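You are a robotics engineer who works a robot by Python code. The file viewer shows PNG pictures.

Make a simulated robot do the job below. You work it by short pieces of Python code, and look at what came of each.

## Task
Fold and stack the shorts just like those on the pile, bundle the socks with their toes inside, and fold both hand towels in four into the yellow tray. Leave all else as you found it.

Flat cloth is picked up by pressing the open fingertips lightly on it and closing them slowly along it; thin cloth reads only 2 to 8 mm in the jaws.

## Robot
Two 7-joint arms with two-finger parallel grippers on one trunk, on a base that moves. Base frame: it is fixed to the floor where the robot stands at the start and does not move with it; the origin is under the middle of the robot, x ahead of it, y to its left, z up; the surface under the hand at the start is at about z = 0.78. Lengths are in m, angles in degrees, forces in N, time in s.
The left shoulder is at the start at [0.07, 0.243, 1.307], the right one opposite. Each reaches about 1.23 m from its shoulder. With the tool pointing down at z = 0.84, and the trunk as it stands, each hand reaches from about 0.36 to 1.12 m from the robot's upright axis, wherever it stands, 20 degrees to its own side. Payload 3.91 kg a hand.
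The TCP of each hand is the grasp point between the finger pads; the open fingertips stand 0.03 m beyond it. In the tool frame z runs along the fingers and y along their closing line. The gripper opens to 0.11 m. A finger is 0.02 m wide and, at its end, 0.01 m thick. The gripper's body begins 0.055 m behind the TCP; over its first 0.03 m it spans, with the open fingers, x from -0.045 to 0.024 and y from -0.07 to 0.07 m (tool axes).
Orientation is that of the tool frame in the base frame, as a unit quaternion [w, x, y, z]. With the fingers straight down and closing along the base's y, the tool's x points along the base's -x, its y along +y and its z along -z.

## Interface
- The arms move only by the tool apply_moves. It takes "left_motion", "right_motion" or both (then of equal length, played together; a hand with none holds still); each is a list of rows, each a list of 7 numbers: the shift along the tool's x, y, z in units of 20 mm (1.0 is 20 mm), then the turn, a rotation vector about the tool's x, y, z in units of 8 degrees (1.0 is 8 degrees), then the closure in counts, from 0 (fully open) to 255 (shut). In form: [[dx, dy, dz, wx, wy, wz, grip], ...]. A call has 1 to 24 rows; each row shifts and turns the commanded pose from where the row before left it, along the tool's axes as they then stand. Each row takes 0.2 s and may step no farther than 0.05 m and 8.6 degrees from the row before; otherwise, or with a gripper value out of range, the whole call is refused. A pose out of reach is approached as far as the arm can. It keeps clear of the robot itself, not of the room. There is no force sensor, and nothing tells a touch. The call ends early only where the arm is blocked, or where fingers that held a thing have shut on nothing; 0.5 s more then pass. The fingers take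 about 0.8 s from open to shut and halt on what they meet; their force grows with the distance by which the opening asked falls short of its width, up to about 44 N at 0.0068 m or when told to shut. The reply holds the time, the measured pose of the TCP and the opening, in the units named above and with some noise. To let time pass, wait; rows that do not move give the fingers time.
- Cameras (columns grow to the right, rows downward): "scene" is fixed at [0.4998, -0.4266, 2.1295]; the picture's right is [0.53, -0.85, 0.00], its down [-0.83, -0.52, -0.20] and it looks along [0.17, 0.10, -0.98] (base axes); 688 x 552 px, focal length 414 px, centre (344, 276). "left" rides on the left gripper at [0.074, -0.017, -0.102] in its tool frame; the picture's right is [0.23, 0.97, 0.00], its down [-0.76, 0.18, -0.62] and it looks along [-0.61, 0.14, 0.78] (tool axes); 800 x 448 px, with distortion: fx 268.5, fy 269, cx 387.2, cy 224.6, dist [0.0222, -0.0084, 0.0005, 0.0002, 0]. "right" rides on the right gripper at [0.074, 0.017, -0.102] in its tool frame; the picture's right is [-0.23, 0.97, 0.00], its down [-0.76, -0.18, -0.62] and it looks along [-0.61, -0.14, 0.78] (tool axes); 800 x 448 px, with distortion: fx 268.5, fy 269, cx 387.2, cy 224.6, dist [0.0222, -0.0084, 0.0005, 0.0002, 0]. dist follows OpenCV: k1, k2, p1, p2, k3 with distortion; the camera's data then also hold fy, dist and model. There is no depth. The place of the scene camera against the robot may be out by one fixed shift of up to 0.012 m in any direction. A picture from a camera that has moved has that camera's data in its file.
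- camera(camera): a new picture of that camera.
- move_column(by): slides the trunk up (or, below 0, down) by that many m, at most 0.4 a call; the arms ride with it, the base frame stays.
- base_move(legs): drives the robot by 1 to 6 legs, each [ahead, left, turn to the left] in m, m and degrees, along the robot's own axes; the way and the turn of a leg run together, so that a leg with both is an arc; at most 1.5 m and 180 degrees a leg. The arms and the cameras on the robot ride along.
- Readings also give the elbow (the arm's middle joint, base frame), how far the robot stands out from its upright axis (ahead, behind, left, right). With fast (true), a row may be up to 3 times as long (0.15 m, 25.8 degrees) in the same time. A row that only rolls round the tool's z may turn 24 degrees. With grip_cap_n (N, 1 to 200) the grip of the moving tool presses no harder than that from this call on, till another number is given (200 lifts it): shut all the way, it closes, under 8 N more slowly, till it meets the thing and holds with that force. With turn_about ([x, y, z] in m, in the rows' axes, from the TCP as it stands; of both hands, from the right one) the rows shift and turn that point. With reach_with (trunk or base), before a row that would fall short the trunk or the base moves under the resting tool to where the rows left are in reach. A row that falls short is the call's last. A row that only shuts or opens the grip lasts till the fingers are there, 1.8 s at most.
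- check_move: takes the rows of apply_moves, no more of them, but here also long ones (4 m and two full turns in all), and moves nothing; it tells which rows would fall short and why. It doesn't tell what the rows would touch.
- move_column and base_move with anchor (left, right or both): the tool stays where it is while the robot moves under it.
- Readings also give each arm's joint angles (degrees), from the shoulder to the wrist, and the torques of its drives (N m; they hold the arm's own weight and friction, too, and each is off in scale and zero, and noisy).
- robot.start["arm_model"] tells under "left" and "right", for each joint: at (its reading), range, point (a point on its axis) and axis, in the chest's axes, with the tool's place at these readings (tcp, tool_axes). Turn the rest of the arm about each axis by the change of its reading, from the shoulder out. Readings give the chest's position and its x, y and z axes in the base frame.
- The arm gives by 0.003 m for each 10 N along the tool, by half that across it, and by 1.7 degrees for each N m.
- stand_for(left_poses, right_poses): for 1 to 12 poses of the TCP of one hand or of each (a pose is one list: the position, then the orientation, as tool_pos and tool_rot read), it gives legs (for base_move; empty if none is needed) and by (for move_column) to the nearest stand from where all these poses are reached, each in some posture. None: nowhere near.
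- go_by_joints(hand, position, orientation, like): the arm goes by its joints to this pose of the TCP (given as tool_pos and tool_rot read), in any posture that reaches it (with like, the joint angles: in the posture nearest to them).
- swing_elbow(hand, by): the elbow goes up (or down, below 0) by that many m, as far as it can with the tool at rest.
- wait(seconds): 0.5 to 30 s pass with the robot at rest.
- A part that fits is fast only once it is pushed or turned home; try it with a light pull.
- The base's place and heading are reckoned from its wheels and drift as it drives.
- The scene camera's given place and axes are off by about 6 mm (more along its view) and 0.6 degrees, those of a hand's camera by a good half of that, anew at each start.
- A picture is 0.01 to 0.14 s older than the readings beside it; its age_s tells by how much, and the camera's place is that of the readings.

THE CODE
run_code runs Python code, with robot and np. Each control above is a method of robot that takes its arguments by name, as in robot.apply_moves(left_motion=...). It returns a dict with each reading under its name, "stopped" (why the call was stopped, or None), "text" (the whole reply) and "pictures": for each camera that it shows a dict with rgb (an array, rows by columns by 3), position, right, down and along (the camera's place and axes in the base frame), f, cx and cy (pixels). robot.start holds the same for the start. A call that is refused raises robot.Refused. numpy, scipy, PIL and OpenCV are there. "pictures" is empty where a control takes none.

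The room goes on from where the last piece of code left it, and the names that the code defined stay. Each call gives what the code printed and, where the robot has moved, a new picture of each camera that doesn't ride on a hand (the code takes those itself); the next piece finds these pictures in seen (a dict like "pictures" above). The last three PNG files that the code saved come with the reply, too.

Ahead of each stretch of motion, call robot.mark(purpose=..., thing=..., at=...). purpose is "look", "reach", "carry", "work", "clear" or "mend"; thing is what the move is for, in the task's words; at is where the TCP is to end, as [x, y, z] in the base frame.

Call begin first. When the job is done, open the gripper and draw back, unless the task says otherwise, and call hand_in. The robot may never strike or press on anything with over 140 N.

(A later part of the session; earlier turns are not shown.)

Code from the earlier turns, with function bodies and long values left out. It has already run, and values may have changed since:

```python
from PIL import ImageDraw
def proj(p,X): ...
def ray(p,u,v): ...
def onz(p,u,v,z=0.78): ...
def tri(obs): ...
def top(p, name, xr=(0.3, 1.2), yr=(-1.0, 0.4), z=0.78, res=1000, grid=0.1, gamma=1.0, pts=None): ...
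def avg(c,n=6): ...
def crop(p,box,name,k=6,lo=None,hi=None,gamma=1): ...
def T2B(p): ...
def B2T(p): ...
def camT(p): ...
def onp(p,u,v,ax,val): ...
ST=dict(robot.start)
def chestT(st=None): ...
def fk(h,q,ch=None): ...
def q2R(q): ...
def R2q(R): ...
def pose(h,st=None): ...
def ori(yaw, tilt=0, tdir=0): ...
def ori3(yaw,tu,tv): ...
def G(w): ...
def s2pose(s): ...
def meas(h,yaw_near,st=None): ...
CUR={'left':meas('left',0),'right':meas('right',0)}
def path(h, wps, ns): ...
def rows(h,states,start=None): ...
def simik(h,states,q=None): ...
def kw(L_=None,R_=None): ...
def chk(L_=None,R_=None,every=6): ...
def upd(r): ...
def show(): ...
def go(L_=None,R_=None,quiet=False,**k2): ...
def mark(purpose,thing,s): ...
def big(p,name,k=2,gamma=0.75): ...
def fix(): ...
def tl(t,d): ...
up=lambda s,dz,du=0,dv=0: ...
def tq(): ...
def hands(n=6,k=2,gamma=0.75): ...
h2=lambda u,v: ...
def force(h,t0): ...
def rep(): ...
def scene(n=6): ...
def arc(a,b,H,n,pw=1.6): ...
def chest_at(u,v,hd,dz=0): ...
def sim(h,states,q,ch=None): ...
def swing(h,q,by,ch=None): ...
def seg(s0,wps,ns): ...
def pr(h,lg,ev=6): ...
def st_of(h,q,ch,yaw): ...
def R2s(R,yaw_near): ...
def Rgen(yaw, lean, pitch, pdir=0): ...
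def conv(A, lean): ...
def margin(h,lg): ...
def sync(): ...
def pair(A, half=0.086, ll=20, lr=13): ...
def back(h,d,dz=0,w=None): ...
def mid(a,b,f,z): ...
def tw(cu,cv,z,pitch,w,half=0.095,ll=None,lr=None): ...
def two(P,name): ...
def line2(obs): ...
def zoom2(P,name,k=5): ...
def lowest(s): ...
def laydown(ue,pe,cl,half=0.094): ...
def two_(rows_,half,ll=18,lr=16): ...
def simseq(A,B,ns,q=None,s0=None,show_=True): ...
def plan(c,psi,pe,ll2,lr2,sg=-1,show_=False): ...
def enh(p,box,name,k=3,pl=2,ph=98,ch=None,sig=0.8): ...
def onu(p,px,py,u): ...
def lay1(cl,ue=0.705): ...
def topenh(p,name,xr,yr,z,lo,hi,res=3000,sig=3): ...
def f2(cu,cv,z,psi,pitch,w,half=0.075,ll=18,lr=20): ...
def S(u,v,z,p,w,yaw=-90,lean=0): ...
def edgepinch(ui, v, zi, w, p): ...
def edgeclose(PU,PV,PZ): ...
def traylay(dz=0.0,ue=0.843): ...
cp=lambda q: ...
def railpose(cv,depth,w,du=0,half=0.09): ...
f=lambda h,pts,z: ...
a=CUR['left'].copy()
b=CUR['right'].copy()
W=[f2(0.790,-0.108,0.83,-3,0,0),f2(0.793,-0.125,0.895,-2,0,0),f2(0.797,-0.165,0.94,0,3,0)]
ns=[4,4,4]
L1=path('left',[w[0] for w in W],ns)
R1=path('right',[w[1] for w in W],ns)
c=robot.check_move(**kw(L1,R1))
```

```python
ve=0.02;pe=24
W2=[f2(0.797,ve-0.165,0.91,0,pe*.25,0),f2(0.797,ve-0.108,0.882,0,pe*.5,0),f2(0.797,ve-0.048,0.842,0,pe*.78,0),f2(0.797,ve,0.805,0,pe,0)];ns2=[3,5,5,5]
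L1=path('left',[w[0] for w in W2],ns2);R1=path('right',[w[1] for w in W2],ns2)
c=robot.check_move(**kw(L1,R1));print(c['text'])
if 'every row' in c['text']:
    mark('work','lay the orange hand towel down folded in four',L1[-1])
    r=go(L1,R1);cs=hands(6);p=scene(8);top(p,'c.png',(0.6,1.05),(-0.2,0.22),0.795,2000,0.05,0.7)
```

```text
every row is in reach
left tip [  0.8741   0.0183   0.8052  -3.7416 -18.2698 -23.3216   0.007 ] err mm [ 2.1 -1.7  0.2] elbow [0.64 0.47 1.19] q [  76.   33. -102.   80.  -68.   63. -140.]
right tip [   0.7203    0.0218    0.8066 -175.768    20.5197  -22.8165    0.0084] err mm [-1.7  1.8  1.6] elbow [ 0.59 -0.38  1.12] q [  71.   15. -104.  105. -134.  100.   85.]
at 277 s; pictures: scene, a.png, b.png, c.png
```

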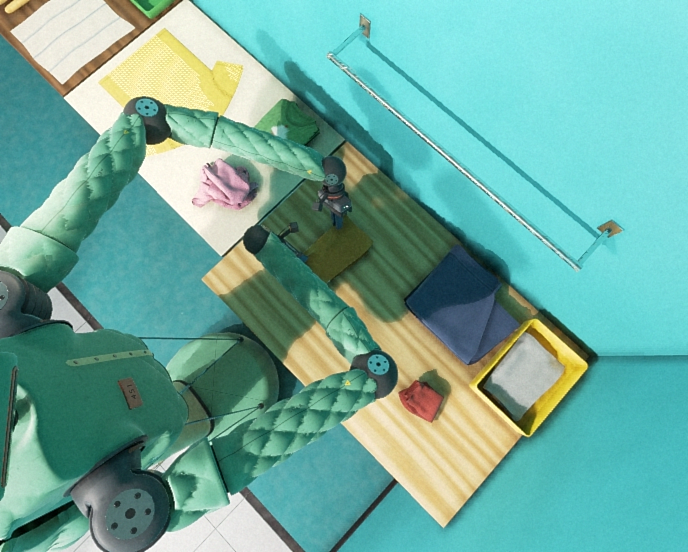

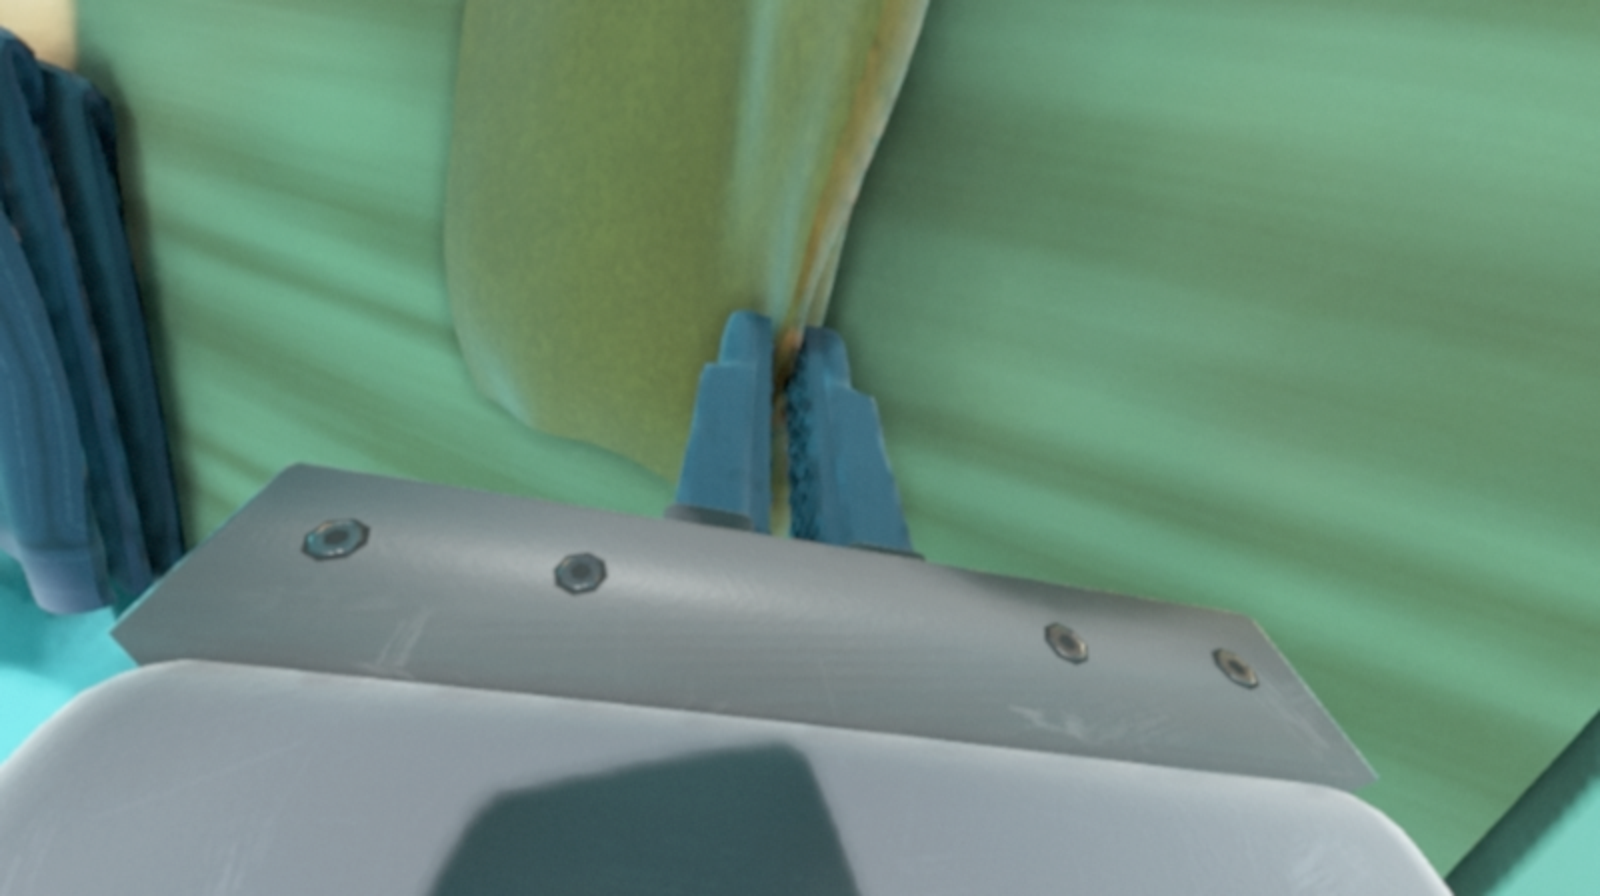

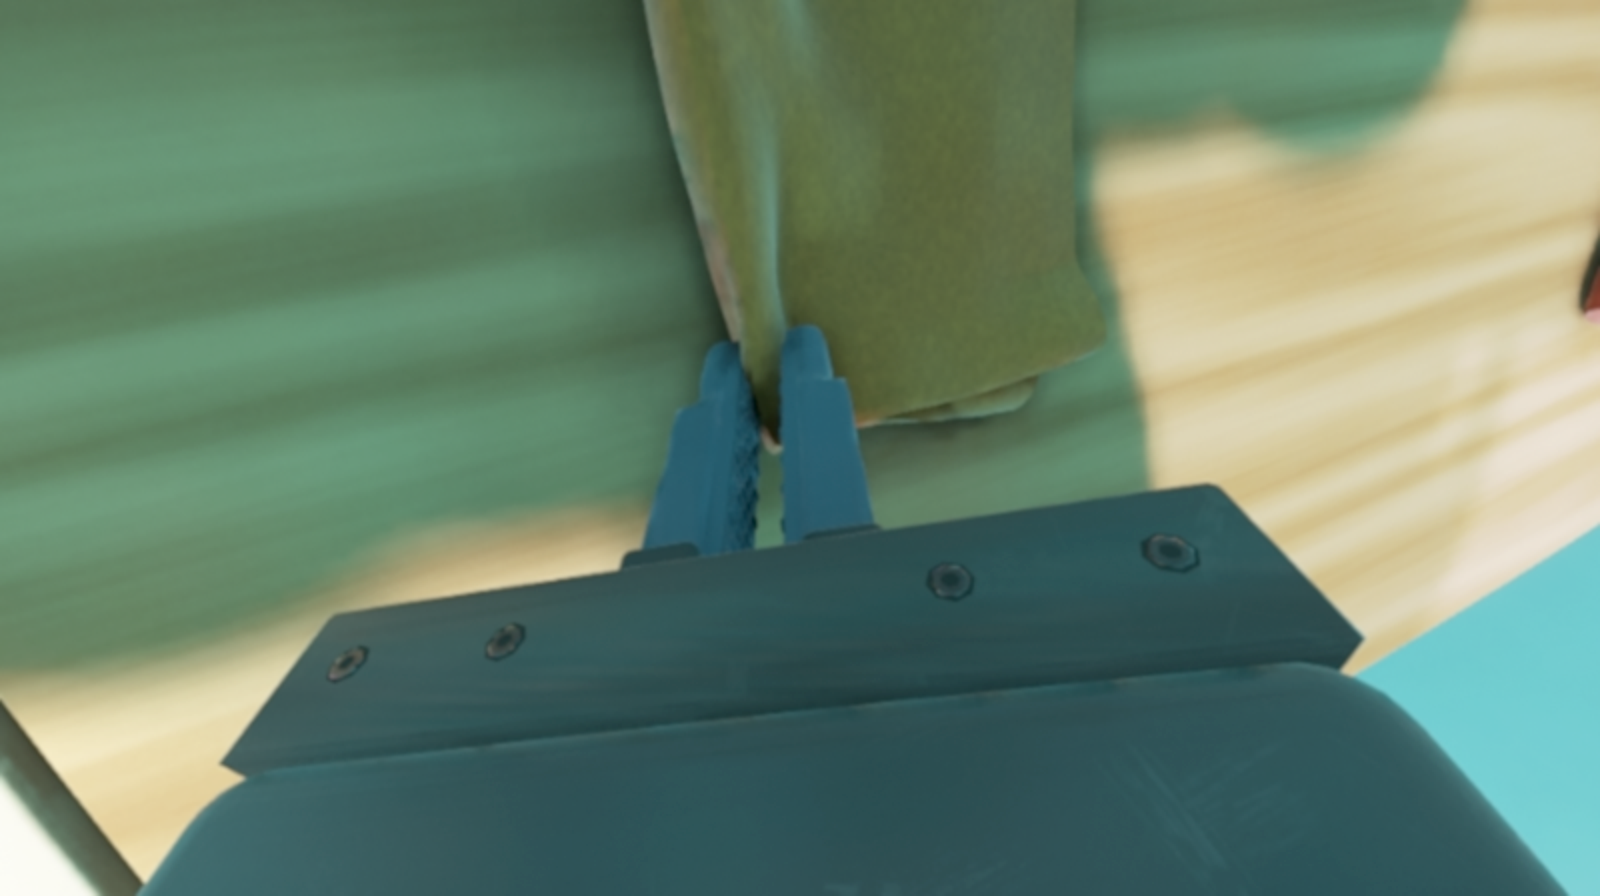

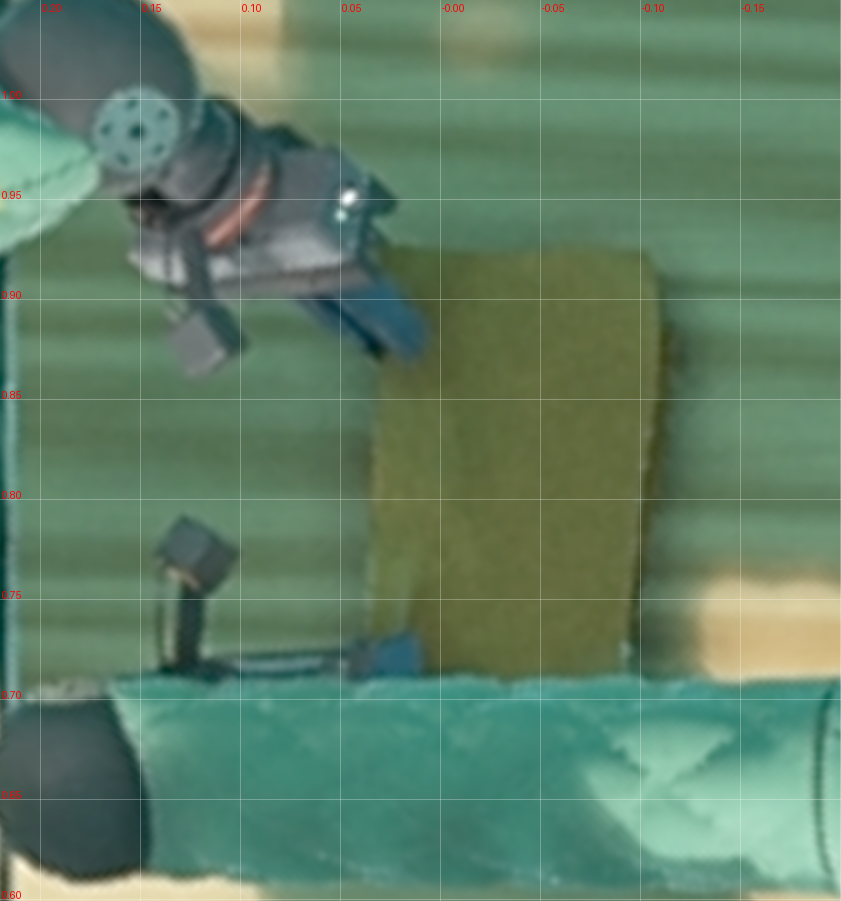

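```python
Wr=[f2(0.797,ve+0.008,0.805,0,23,0.024),f2(0.797,ve+0.04,0.807,0,19,0.034),f2(0.797,ve+0.05,0.84,3,14,0.04)]
A=[w[0] for w in Wr];B=[w[1] for w in Wr]
A+= [np.array([0.865,0.16,0.94,25,-8,-14,0.07]),np.array([0.82,0.28,1.06,60,8,-12,0.11])]
B+= [np.array([0.71,0.03,0.865,-140,17,-4,0.05]),np.array([0.695,-0.027,0.845,-90,10,0,0.052])]
ns=[3,3,3,7,8]
L1=path('left',A,ns);R1=path('right',B,ns)
c=robot.check_move(**kw(L1,R1));print(c['text'])
if 'every row' in c['text']:
    mark('reach','orange hand towel: near short edge',R1[-1])
    r=go(L1,R1);cr=camT(avg('right',8));big(cr,'b.png',2,0.75);p=scene(8);top(p,'c.png',(0.6,1.05),(-0.2,0.22),0.795,2000,0.05,0.7)
```

```text
every row is in reach
left tip [  0.8211   0.2783   1.0604  59.9021   8.1919 -12.2304   0.11  ] err mm [ 1.1 -1.7  0.4] elbow [0.46 0.7  1.35] q [ 103.   65. -108.  115.  -88.   67.  -66.]
right tip [  0.6924  -0.0275   0.8479 -90.1928   9.8782  -0.0222   0.0498] err mm [-2.6 -0.5  2.9] elbow [ 0.57 -0.5   1.23] q [  83.   28. -110.  115. -117.   72.   -1.]
at 283 s; pictures: scene, b.png, c.png
```

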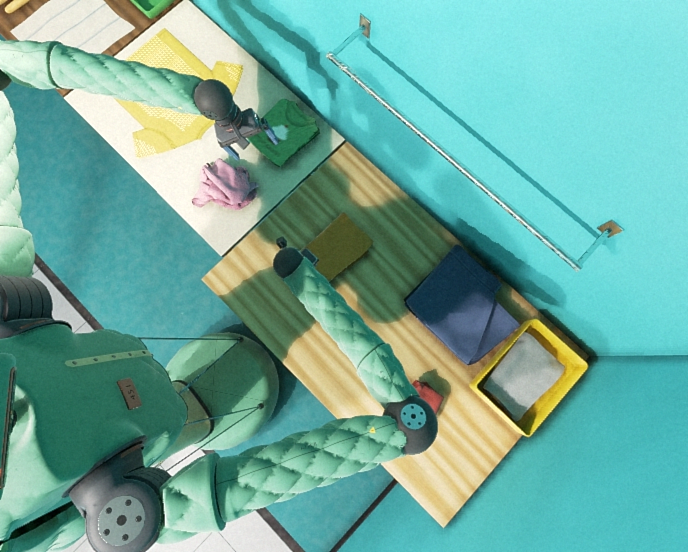

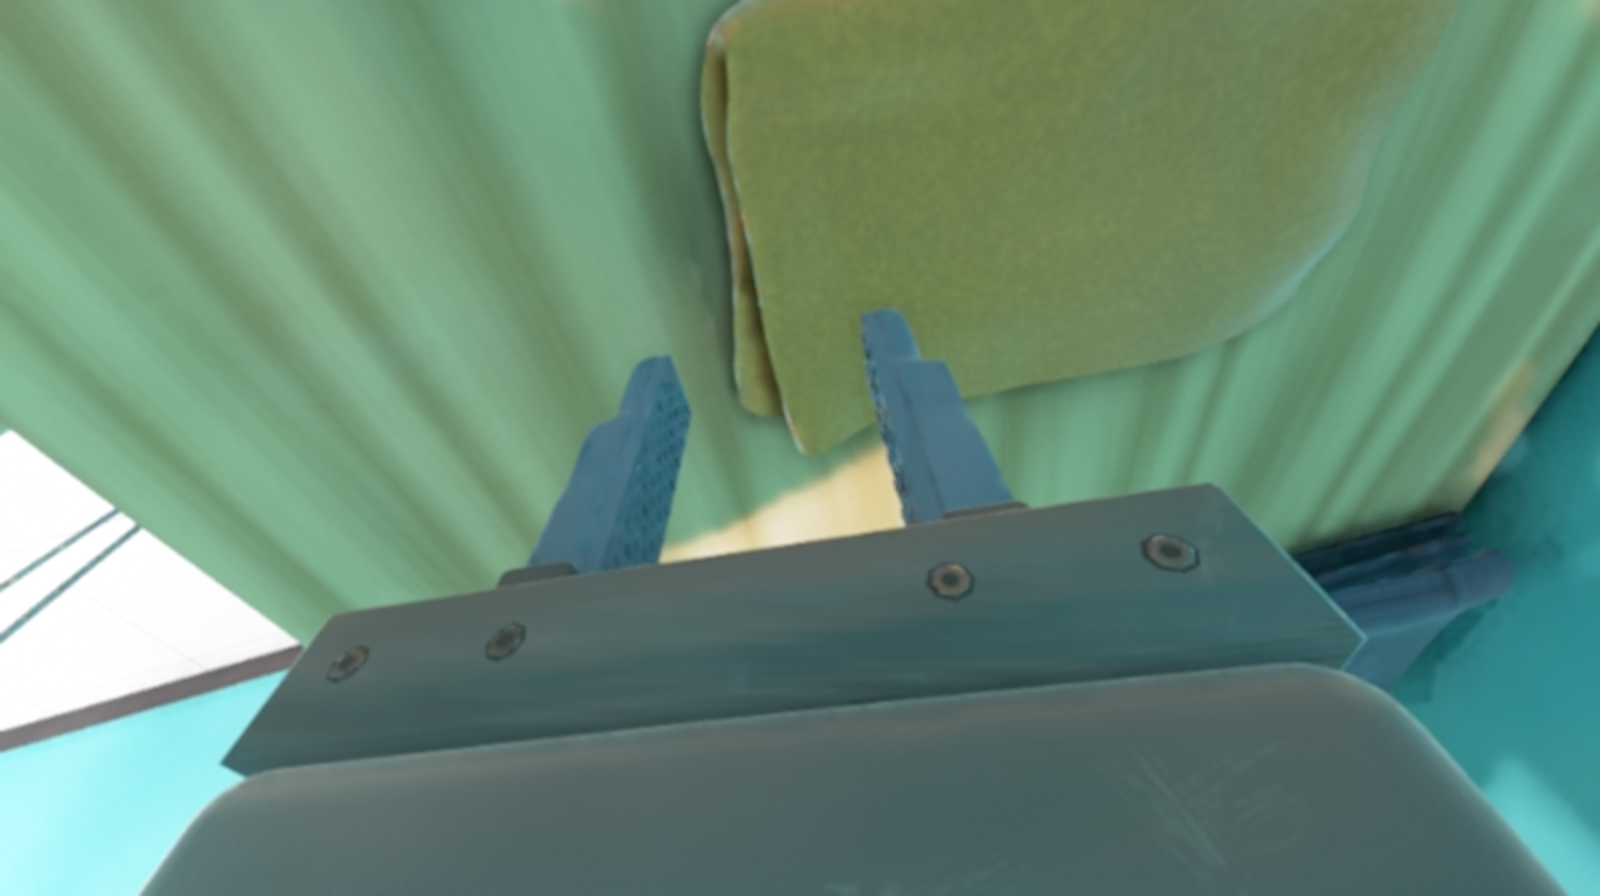

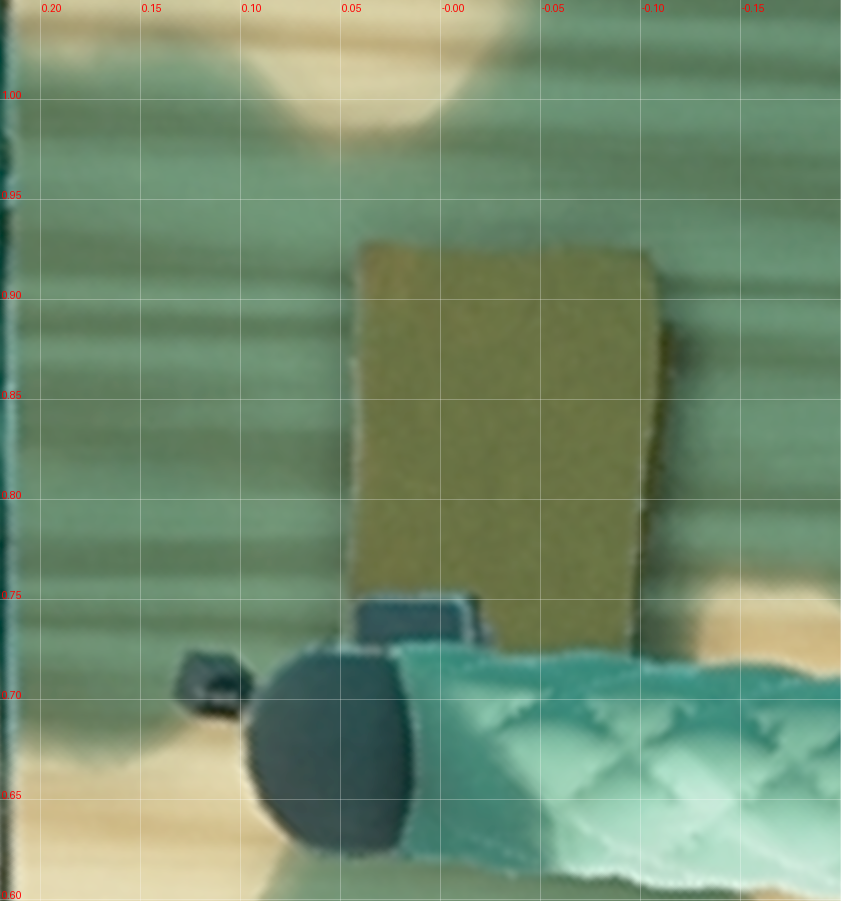

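```python
g=lambda pts,z:[onz(cr,*h2(*q),z).round(3)[:2].tolist() for q in pts]
print('top',g([(725,45),(733,170),(760,290),(800,448)],0.803))
print('low',g([(703,100),(725,210),(735,300),(742,405)],0.79))
print('right',g([(880,420),(1100,372),(1250,325),(1355,205)],0.803))
```

```text
top [[0.704, 0.043], [0.698, 0.014], [0.696, -0.023], [0.696, -0.094]]
low [[0.695, 0.032], [0.693, 0.001], [0.687, -0.029], [0.678, -0.073]]
right [[0.731, -0.092], [0.827, -0.101], [0.892, -0.099], [0.919, -0.058]]
at 283 s; pictures: none, as the robot has not moved
```

```python
t0={h:np.array(ST[h+'_joint torques']) for h in CUR}
PU,PV,PZ=0.7255,-0.027,0.7889
s=edgepinch(PU,PV,PZ,0.05,8)
R1=np.vstack([path('right',[up(s,0.015),up(s,0.004),s],[3,2,2]),[s]])
mark('reach','orange hand towel: near short edge',s)
r=go(None,R1);rep()
m=meas('right',-90)
if 0.7875<m[2]<0.791:
    R1=edgeclose(PU,PV,0.7884)
    mark('work','pinch the folded orange towel by its near edge',R1[-1])
    r=go(None,R1);rep()
cr=camT(avg('right',6));big(cr,'b.png',2,0.75)
```

```text
left tip [  0.8212   0.2776   1.0607  59.9021   8.1919 -12.2304   0.11  ] err mm [ 1.2 -2.4  0.7] elbow [0.46 0.7  1.35] q [ 103.   65. -108.  115.  -88.   67.  -66.]
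right tip [  0.6988  -0.027    0.7896 -89.9243   8.2202   0.15     0.0498] err mm [-2.   0.   4.2] elbow [ 0.57 -0.48  1.2 ] q [  79.   26. -112.  110. -118.   68.   -4.]
left cmd z 1.0600 meas z 1.0607 err [ 1.2 -2.4  0.7] F [ 0.8  0.1 -0. ] w 0.11
right cmd z 0.7854 meas z 0.7896 err [-2.   0.   4.2] F [ 2.2  2.1 -0.1] w 0.0498
left tip [  0.8213   0.2775   1.0606  59.9021   8.1919 -12.2304   0.11  ] err mm [ 1.3 -2.5  0.6] elbow [0.46 0.7  1.35] q [ 103.   65. -108.  114.  -88.   67.  -66.]
right tip [  0.7174  -0.0272   0.7908 -89.8997  18.7738  -0.1882   0.0087] err mm [-3.4 -0.2  4. ] elbow [ 0.57 -0.49  1.2 ] q [  79.   26. -112.  112. -132.   69.    3.]
left cmd z 1.0600 meas z 1.0606 err [ 1.3 -2.5  0.6] F [ 2.5 -1.9 -1.9] w 0.11
right cmd z 0.7868 meas z 0.7908 err [-3.4 -0.2  4. ] F [2.  1.7 2.8] w 0.0087
at 288 s; pictures: scene, b.png
```

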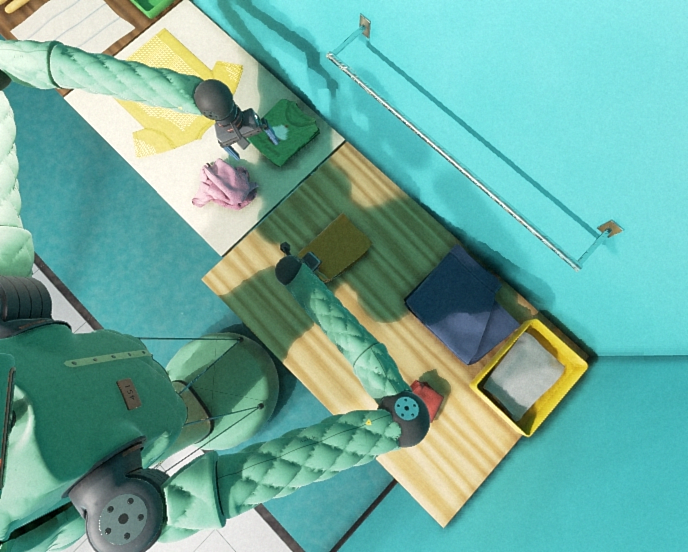

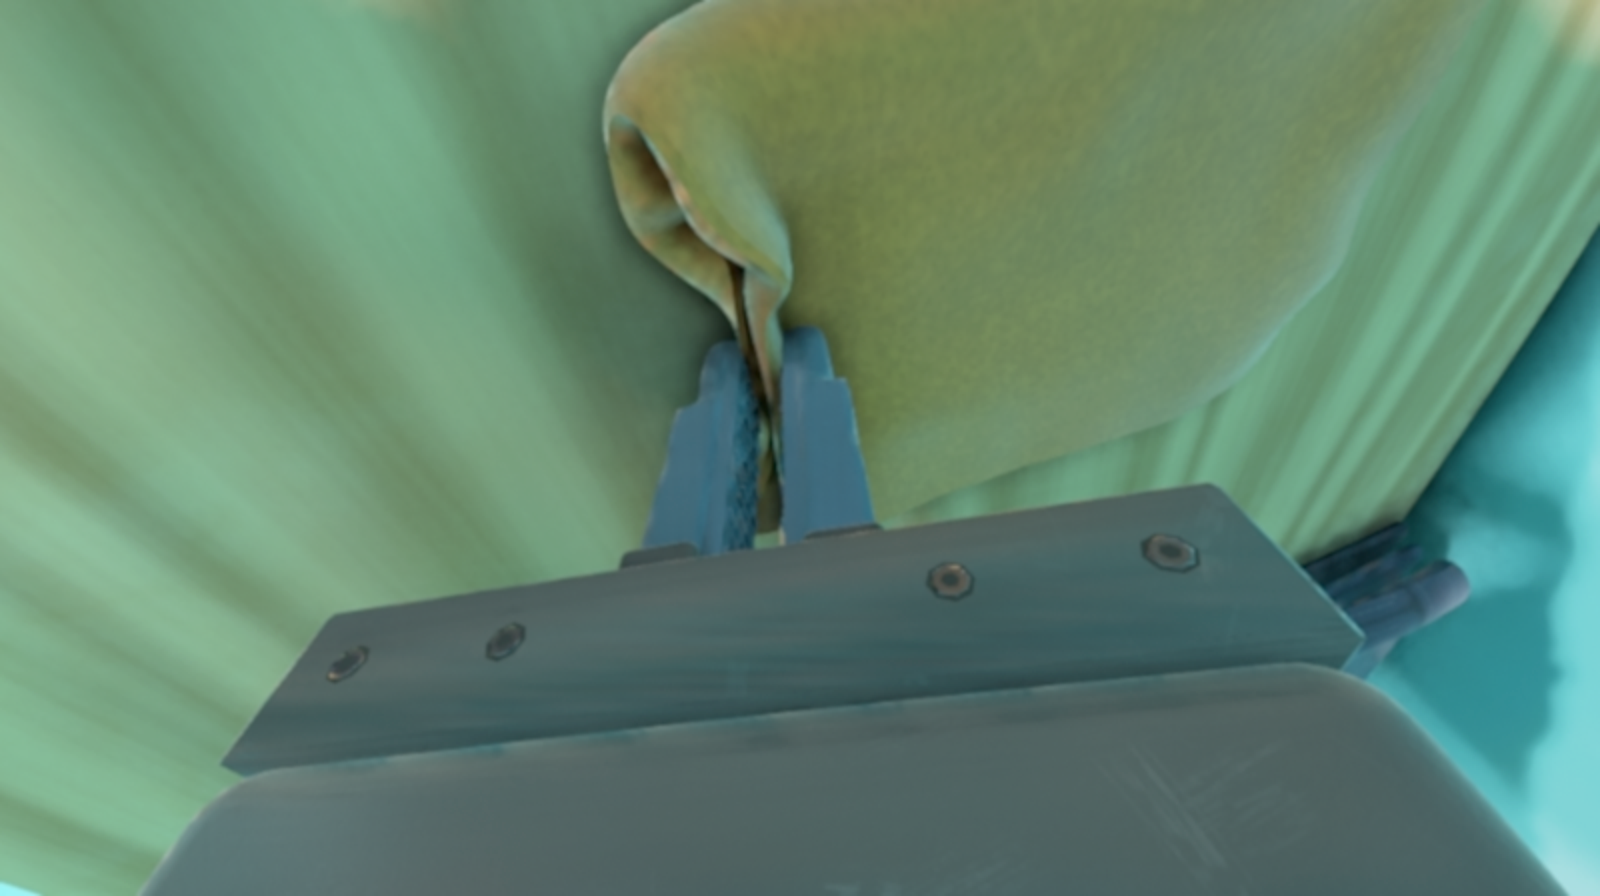

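```python
TV=-0.739
B=[S(0.728,-0.027,0.83,19,0),S(0.778,-0.03,0.94,17,0),S(0.815,-0.08,1.055,14,0),S(0.84,-0.23,1.12,13,0),S(0.875,-0.43,1.135,13,0)];ns=[3,5,5,5,6]
R1=path('right',B,ns)
c=robot.check_move(**kw(None,R1));print(c['text'])
mark('carry','folded orange hand towel to the yellow tray',S(1.056,TV,1.062,16,0))
r=go(None,R1)
if not r['stopped'] and ST['right_gripper_width']>0.006:
    B=[S(0.915,-0.61,1.135,13,0),S(0.98,-0.725,1.125,14,0),S(1.04,TV,1.105,16,0),S(1.056,TV,1.062,16,0)];ns=[6,6,5,4]
    R1=path('right',B,ns)
    c=robot.check_move(**kw(None,R1));print(c['text'])
    if 'every row' in c['text']: r=go(None,R1)
cr=camT(avg('right',6));big(cr,'b.png',2,0.8);p=scene(8);crop(p,(470,290,630,450),'c.png',6,gamma=0.9);
```

```text
every row is in reach
left tip [  0.8211   0.2764   1.0609  59.9021   8.1919 -12.2304   0.11  ] err mm [ 1.1 -3.6  0.9] elbow [0.46 0.7  1.35] q [ 103.   65. -108.  114.  -88.   67.  -66.]
right tip [  0.8737  -0.4304   1.1364 -89.8137  12.8111   0.1645   0.0087] err mm [-1.3 -0.4  1.4] elbow [ 0.38 -0.69  1.36] q [101.  56. -99.  98. -92.  78. -54.]
every row is in reach
left tip [  0.8209   0.2762   1.0612  59.9021   8.1919 -12.2304   0.11  ] err mm [ 0.9 -3.8  1.2] elbow [0.46 0.7  1.35] q [ 103.   66. -108.  115.  -88.   67.  -66.]
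right tip [  1.055   -0.7398   1.0626 -90.0107  15.9218   0.1472   0.0087] err mm [-1.  -0.8  0.6] elbow [ 0.5  -0.59  1.3 ] q [  90.   41.  -94.   34.  -83.   72. -103.]
at 299 s; pictures: scene, b.png, c.png
```

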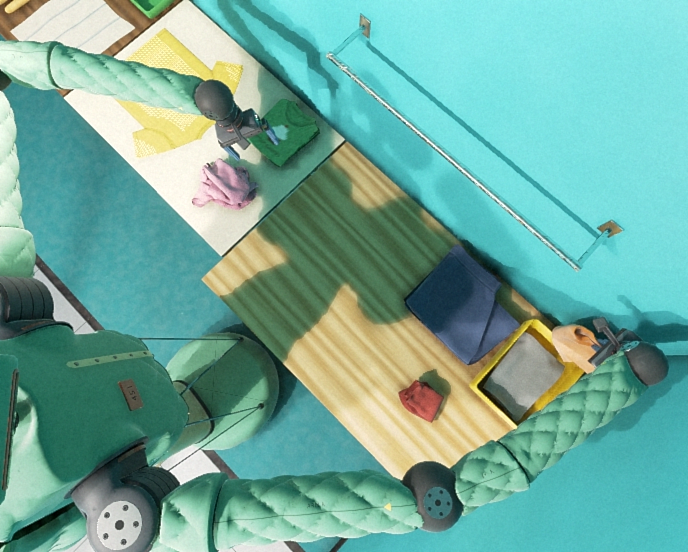

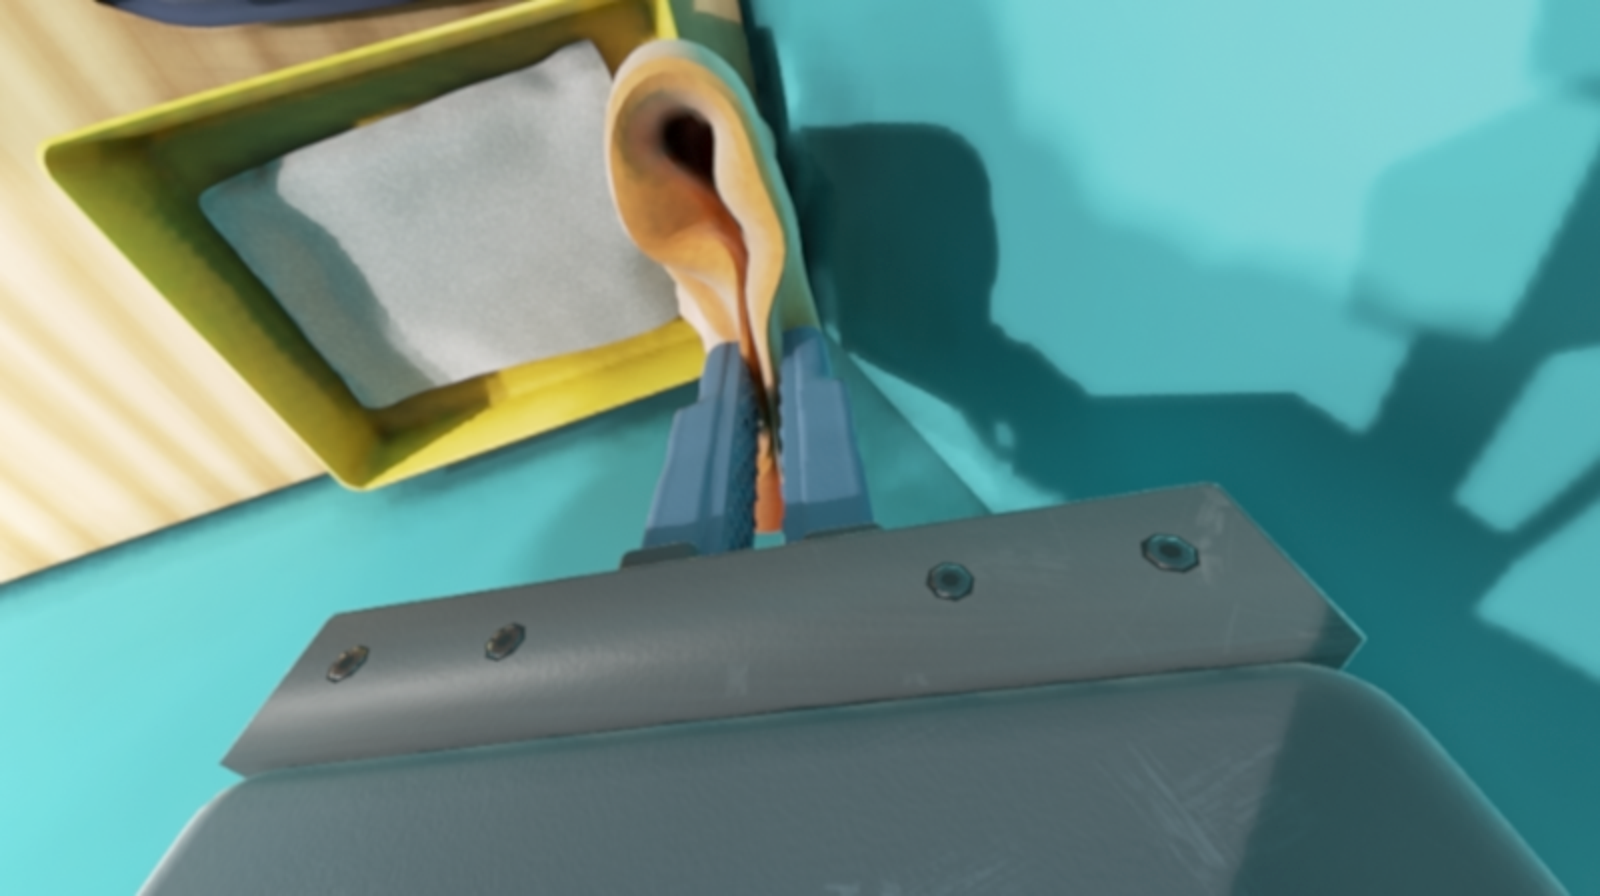

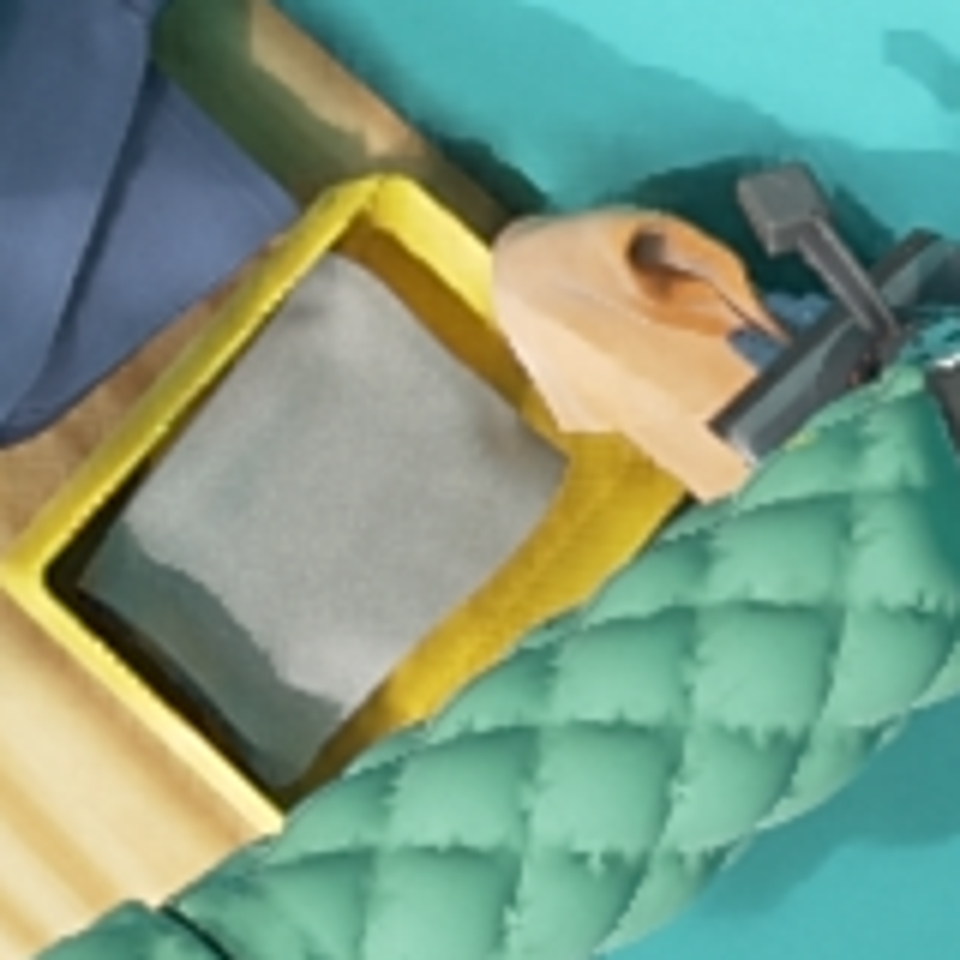

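```python
cp=lambda q:(470+q[0]/6-.4,290+q[1]/6-.4)
for q in [(510,222),(493,270),(500,320),(560,430),(622,432),(703,503),(742,490)]:
    print(q,[onu(p,*cp(q),u).round(3).tolist() for u in (1.035,1.045,1.055,1.065)])
for q in [(680,310),(703,345),(668,268)]:
    print('R',q,[onz(cr,*h2(*q),z).round(3).tolist() for z in (0.85,0.88,0.92)])
print(tri([(cr,*h2(680,312)),(p,*cp((560,430)))]))
```

```text
(510, 222) [[1.035, -0.649, 1.016], [1.045, -0.656, 0.992], [1.055, -0.664, 0.967], [1.065, -0.671, 0.943]]
(493, 270) [[1.035, -0.675, 0.96], [1.045, -0.683, 0.934], [1.055, -0.691, 0.908], [1.065, -0.699, 0.883]]
(500, 320) [[1.035, -0.705, 0.918], [1.045, -0.714, 0.891], [1.055, -0.723, 0.864], [1.065, -0.732, 0.838]]
(560, 430) [[1.035, -0.78, 0.86], [1.045, -0.79, 0.832], [1.055, -0.801, 0.804], [1.065, -0.811, 0.776]]
(622, 432) [[1.035, -0.781, 0.916], [1.045, -0.791, 0.889], [1.055, -0.802, 0.862], [1.065, -0.812, 0.836]]
(703, 503) [[1.035, -0.828, 0.918], [1.045, -0.84, 0.891], [1.055, -0.851, 0.865], [1.065, -0.863, 0.838]]
(742, 490) [[1.035, -0.818, 0.963], [1.045, -0.829, 0.938], [1.055, -0.84, 0.912], [1.065, -0.852, 0.886]]
R (680, 310) [[1.037, -0.795, 0.85], [1.037, -0.784, 0.88], [1.037, -0.769, 0.92]]
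R (703, 345) [[1.043, -0.824, 0.85], [1.043, -0.81, 0.88], [1.042, -0.792, 0.92]]
R (668, 268) [[1.039, -0.768, 0.85], [1.038, -0.759, 0.88], [1.038, -0.747, 0.92]]
(array([ 1.0361, -0.7867,  0.8591]), [0.005972057962092207, 0.005972057962092183])
at 299 s; pictures: none, as the robot has not moved
```

```python
dz=0.021
B=[S(1.063,-0.724,1.012+dz,16,0),S(1.04,-0.724,0.98+dz,16,0),S(0.98,-0.726,0.93+dz,16,0),S(0.91,-0.729,0.868+dz,15,0),S(0.867,-0.731,0.827+dz,12,0),S(0.845,-0.732,0.807+dz,6,0)];ns=[3,3,5,6,4,3]
R1=path('right',B,ns)
c=robot.check_move(**kw(None,R1));print(c['text'])
if 'every row' in c['text']:
    mark('carry','folded orange hand towel into the yellow tray',R1[-1])
    r=go(None,R1);cr=camT(avg('right',6));big(cr,'b.png',2,0.8);p=scene(10);top(p,'c.png',(0.78,1.11),(-0.87,-0.62),0.825,3000,0.02,0.7)
```

```text
every row is in reach
left tip [  0.8213   0.2754   1.061   59.9021   8.1919 -12.2304   0.11  ] err mm [ 1.3 -4.6  1. ] elbow [0.46 0.7  1.35] q [ 103.   65. -108.  114.  -88.   66.  -66.]
right tip [  0.8441  -0.7324   0.8285 -89.9072   6.1747   0.176    0.0081] err mm [-0.9 -0.4  0.5] elbow [ 0.35 -0.71  1.24] q [  78.   60. -101.   68.  -88.   62.  -88.]
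at 305 s; pictures: scene, b.png, c.png
```

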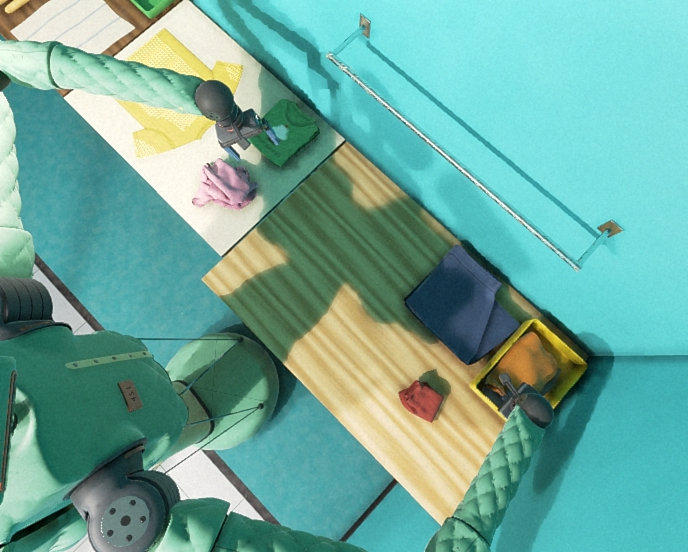

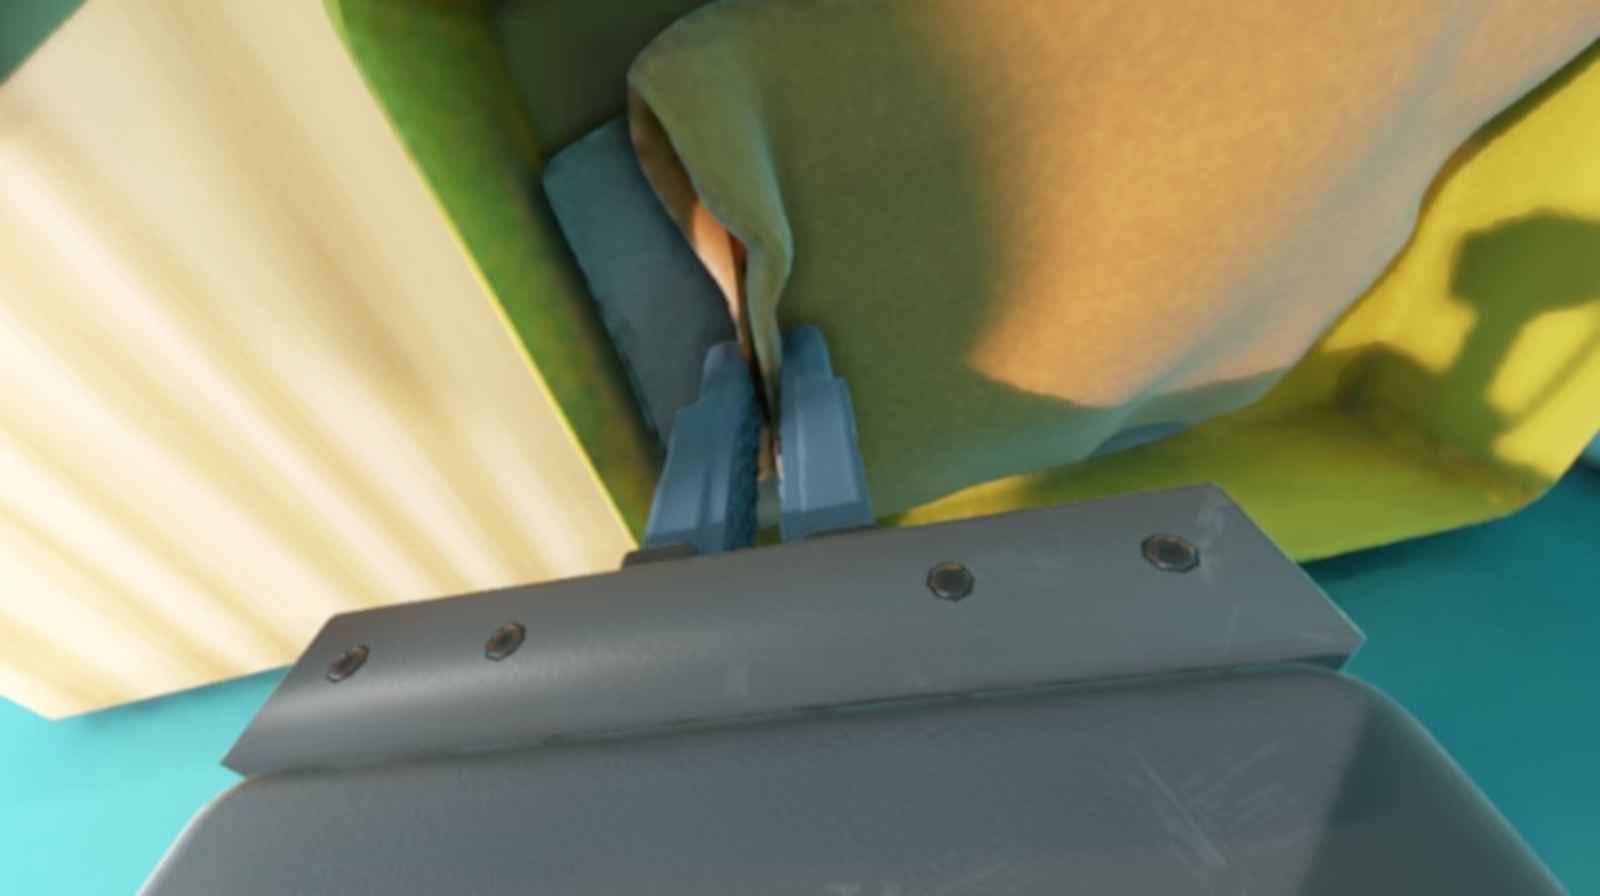

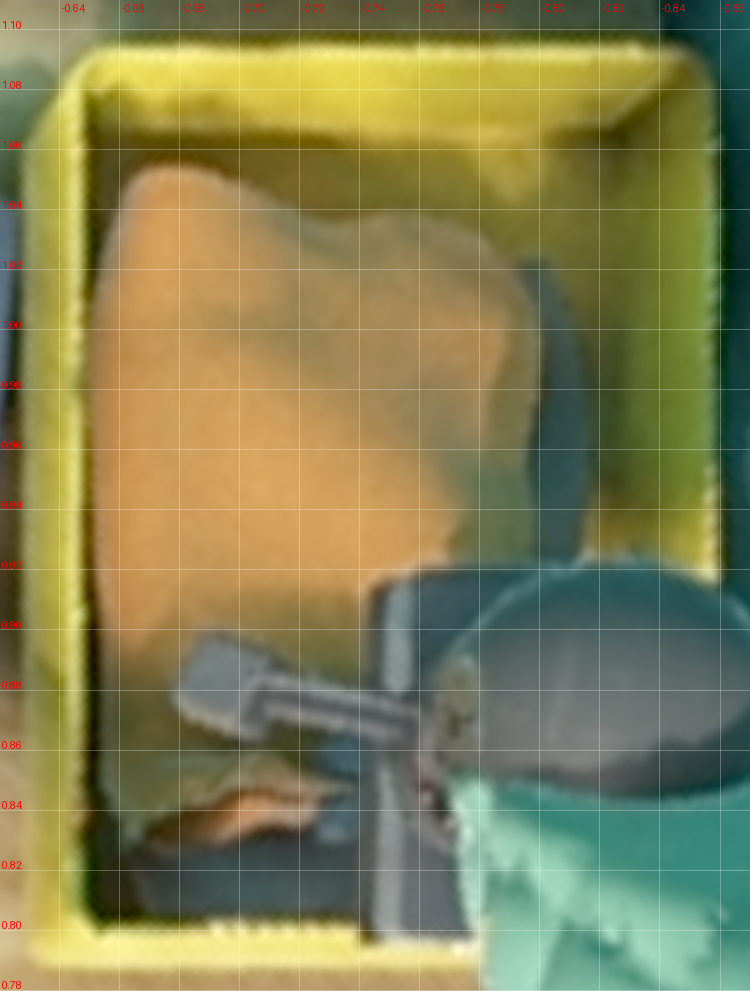

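```python
p=scene(24);cr=camT(avg('right',10))
pts=[(900,515),(990,480),(1090,460),(1110,435),(1190,425),(1260,400),(1290,365),(1350,305),(1410,245),(1425,195),(1480,130),(1598,35)]
I=crop(p,(490,320,580,410),None,11,gamma=0.7).convert('RGB');I.save('a.png');D=ImageDraw.Draw(I)
cols={0.80:(0,0,255),0.815:(0,255,255),0.83:(0,255,0),0.845:(255,0,0),0.86:(255,0,255)}
for z,c_ in cols.items():
    P=np.array([onz(cr,*h2(*q),z) for q in pts]);uv=proj(p,P);xy=[((u_-490+.5)*11,(v_-320+.5)*11) for u_,v_ in uv]
    D.line(xy,fill=c_,width=1)
I.save('c.png');big(cr,'b.png',2,0.8)
```

```text
at 305 s; pictures: a.png, c.png, b.png
```

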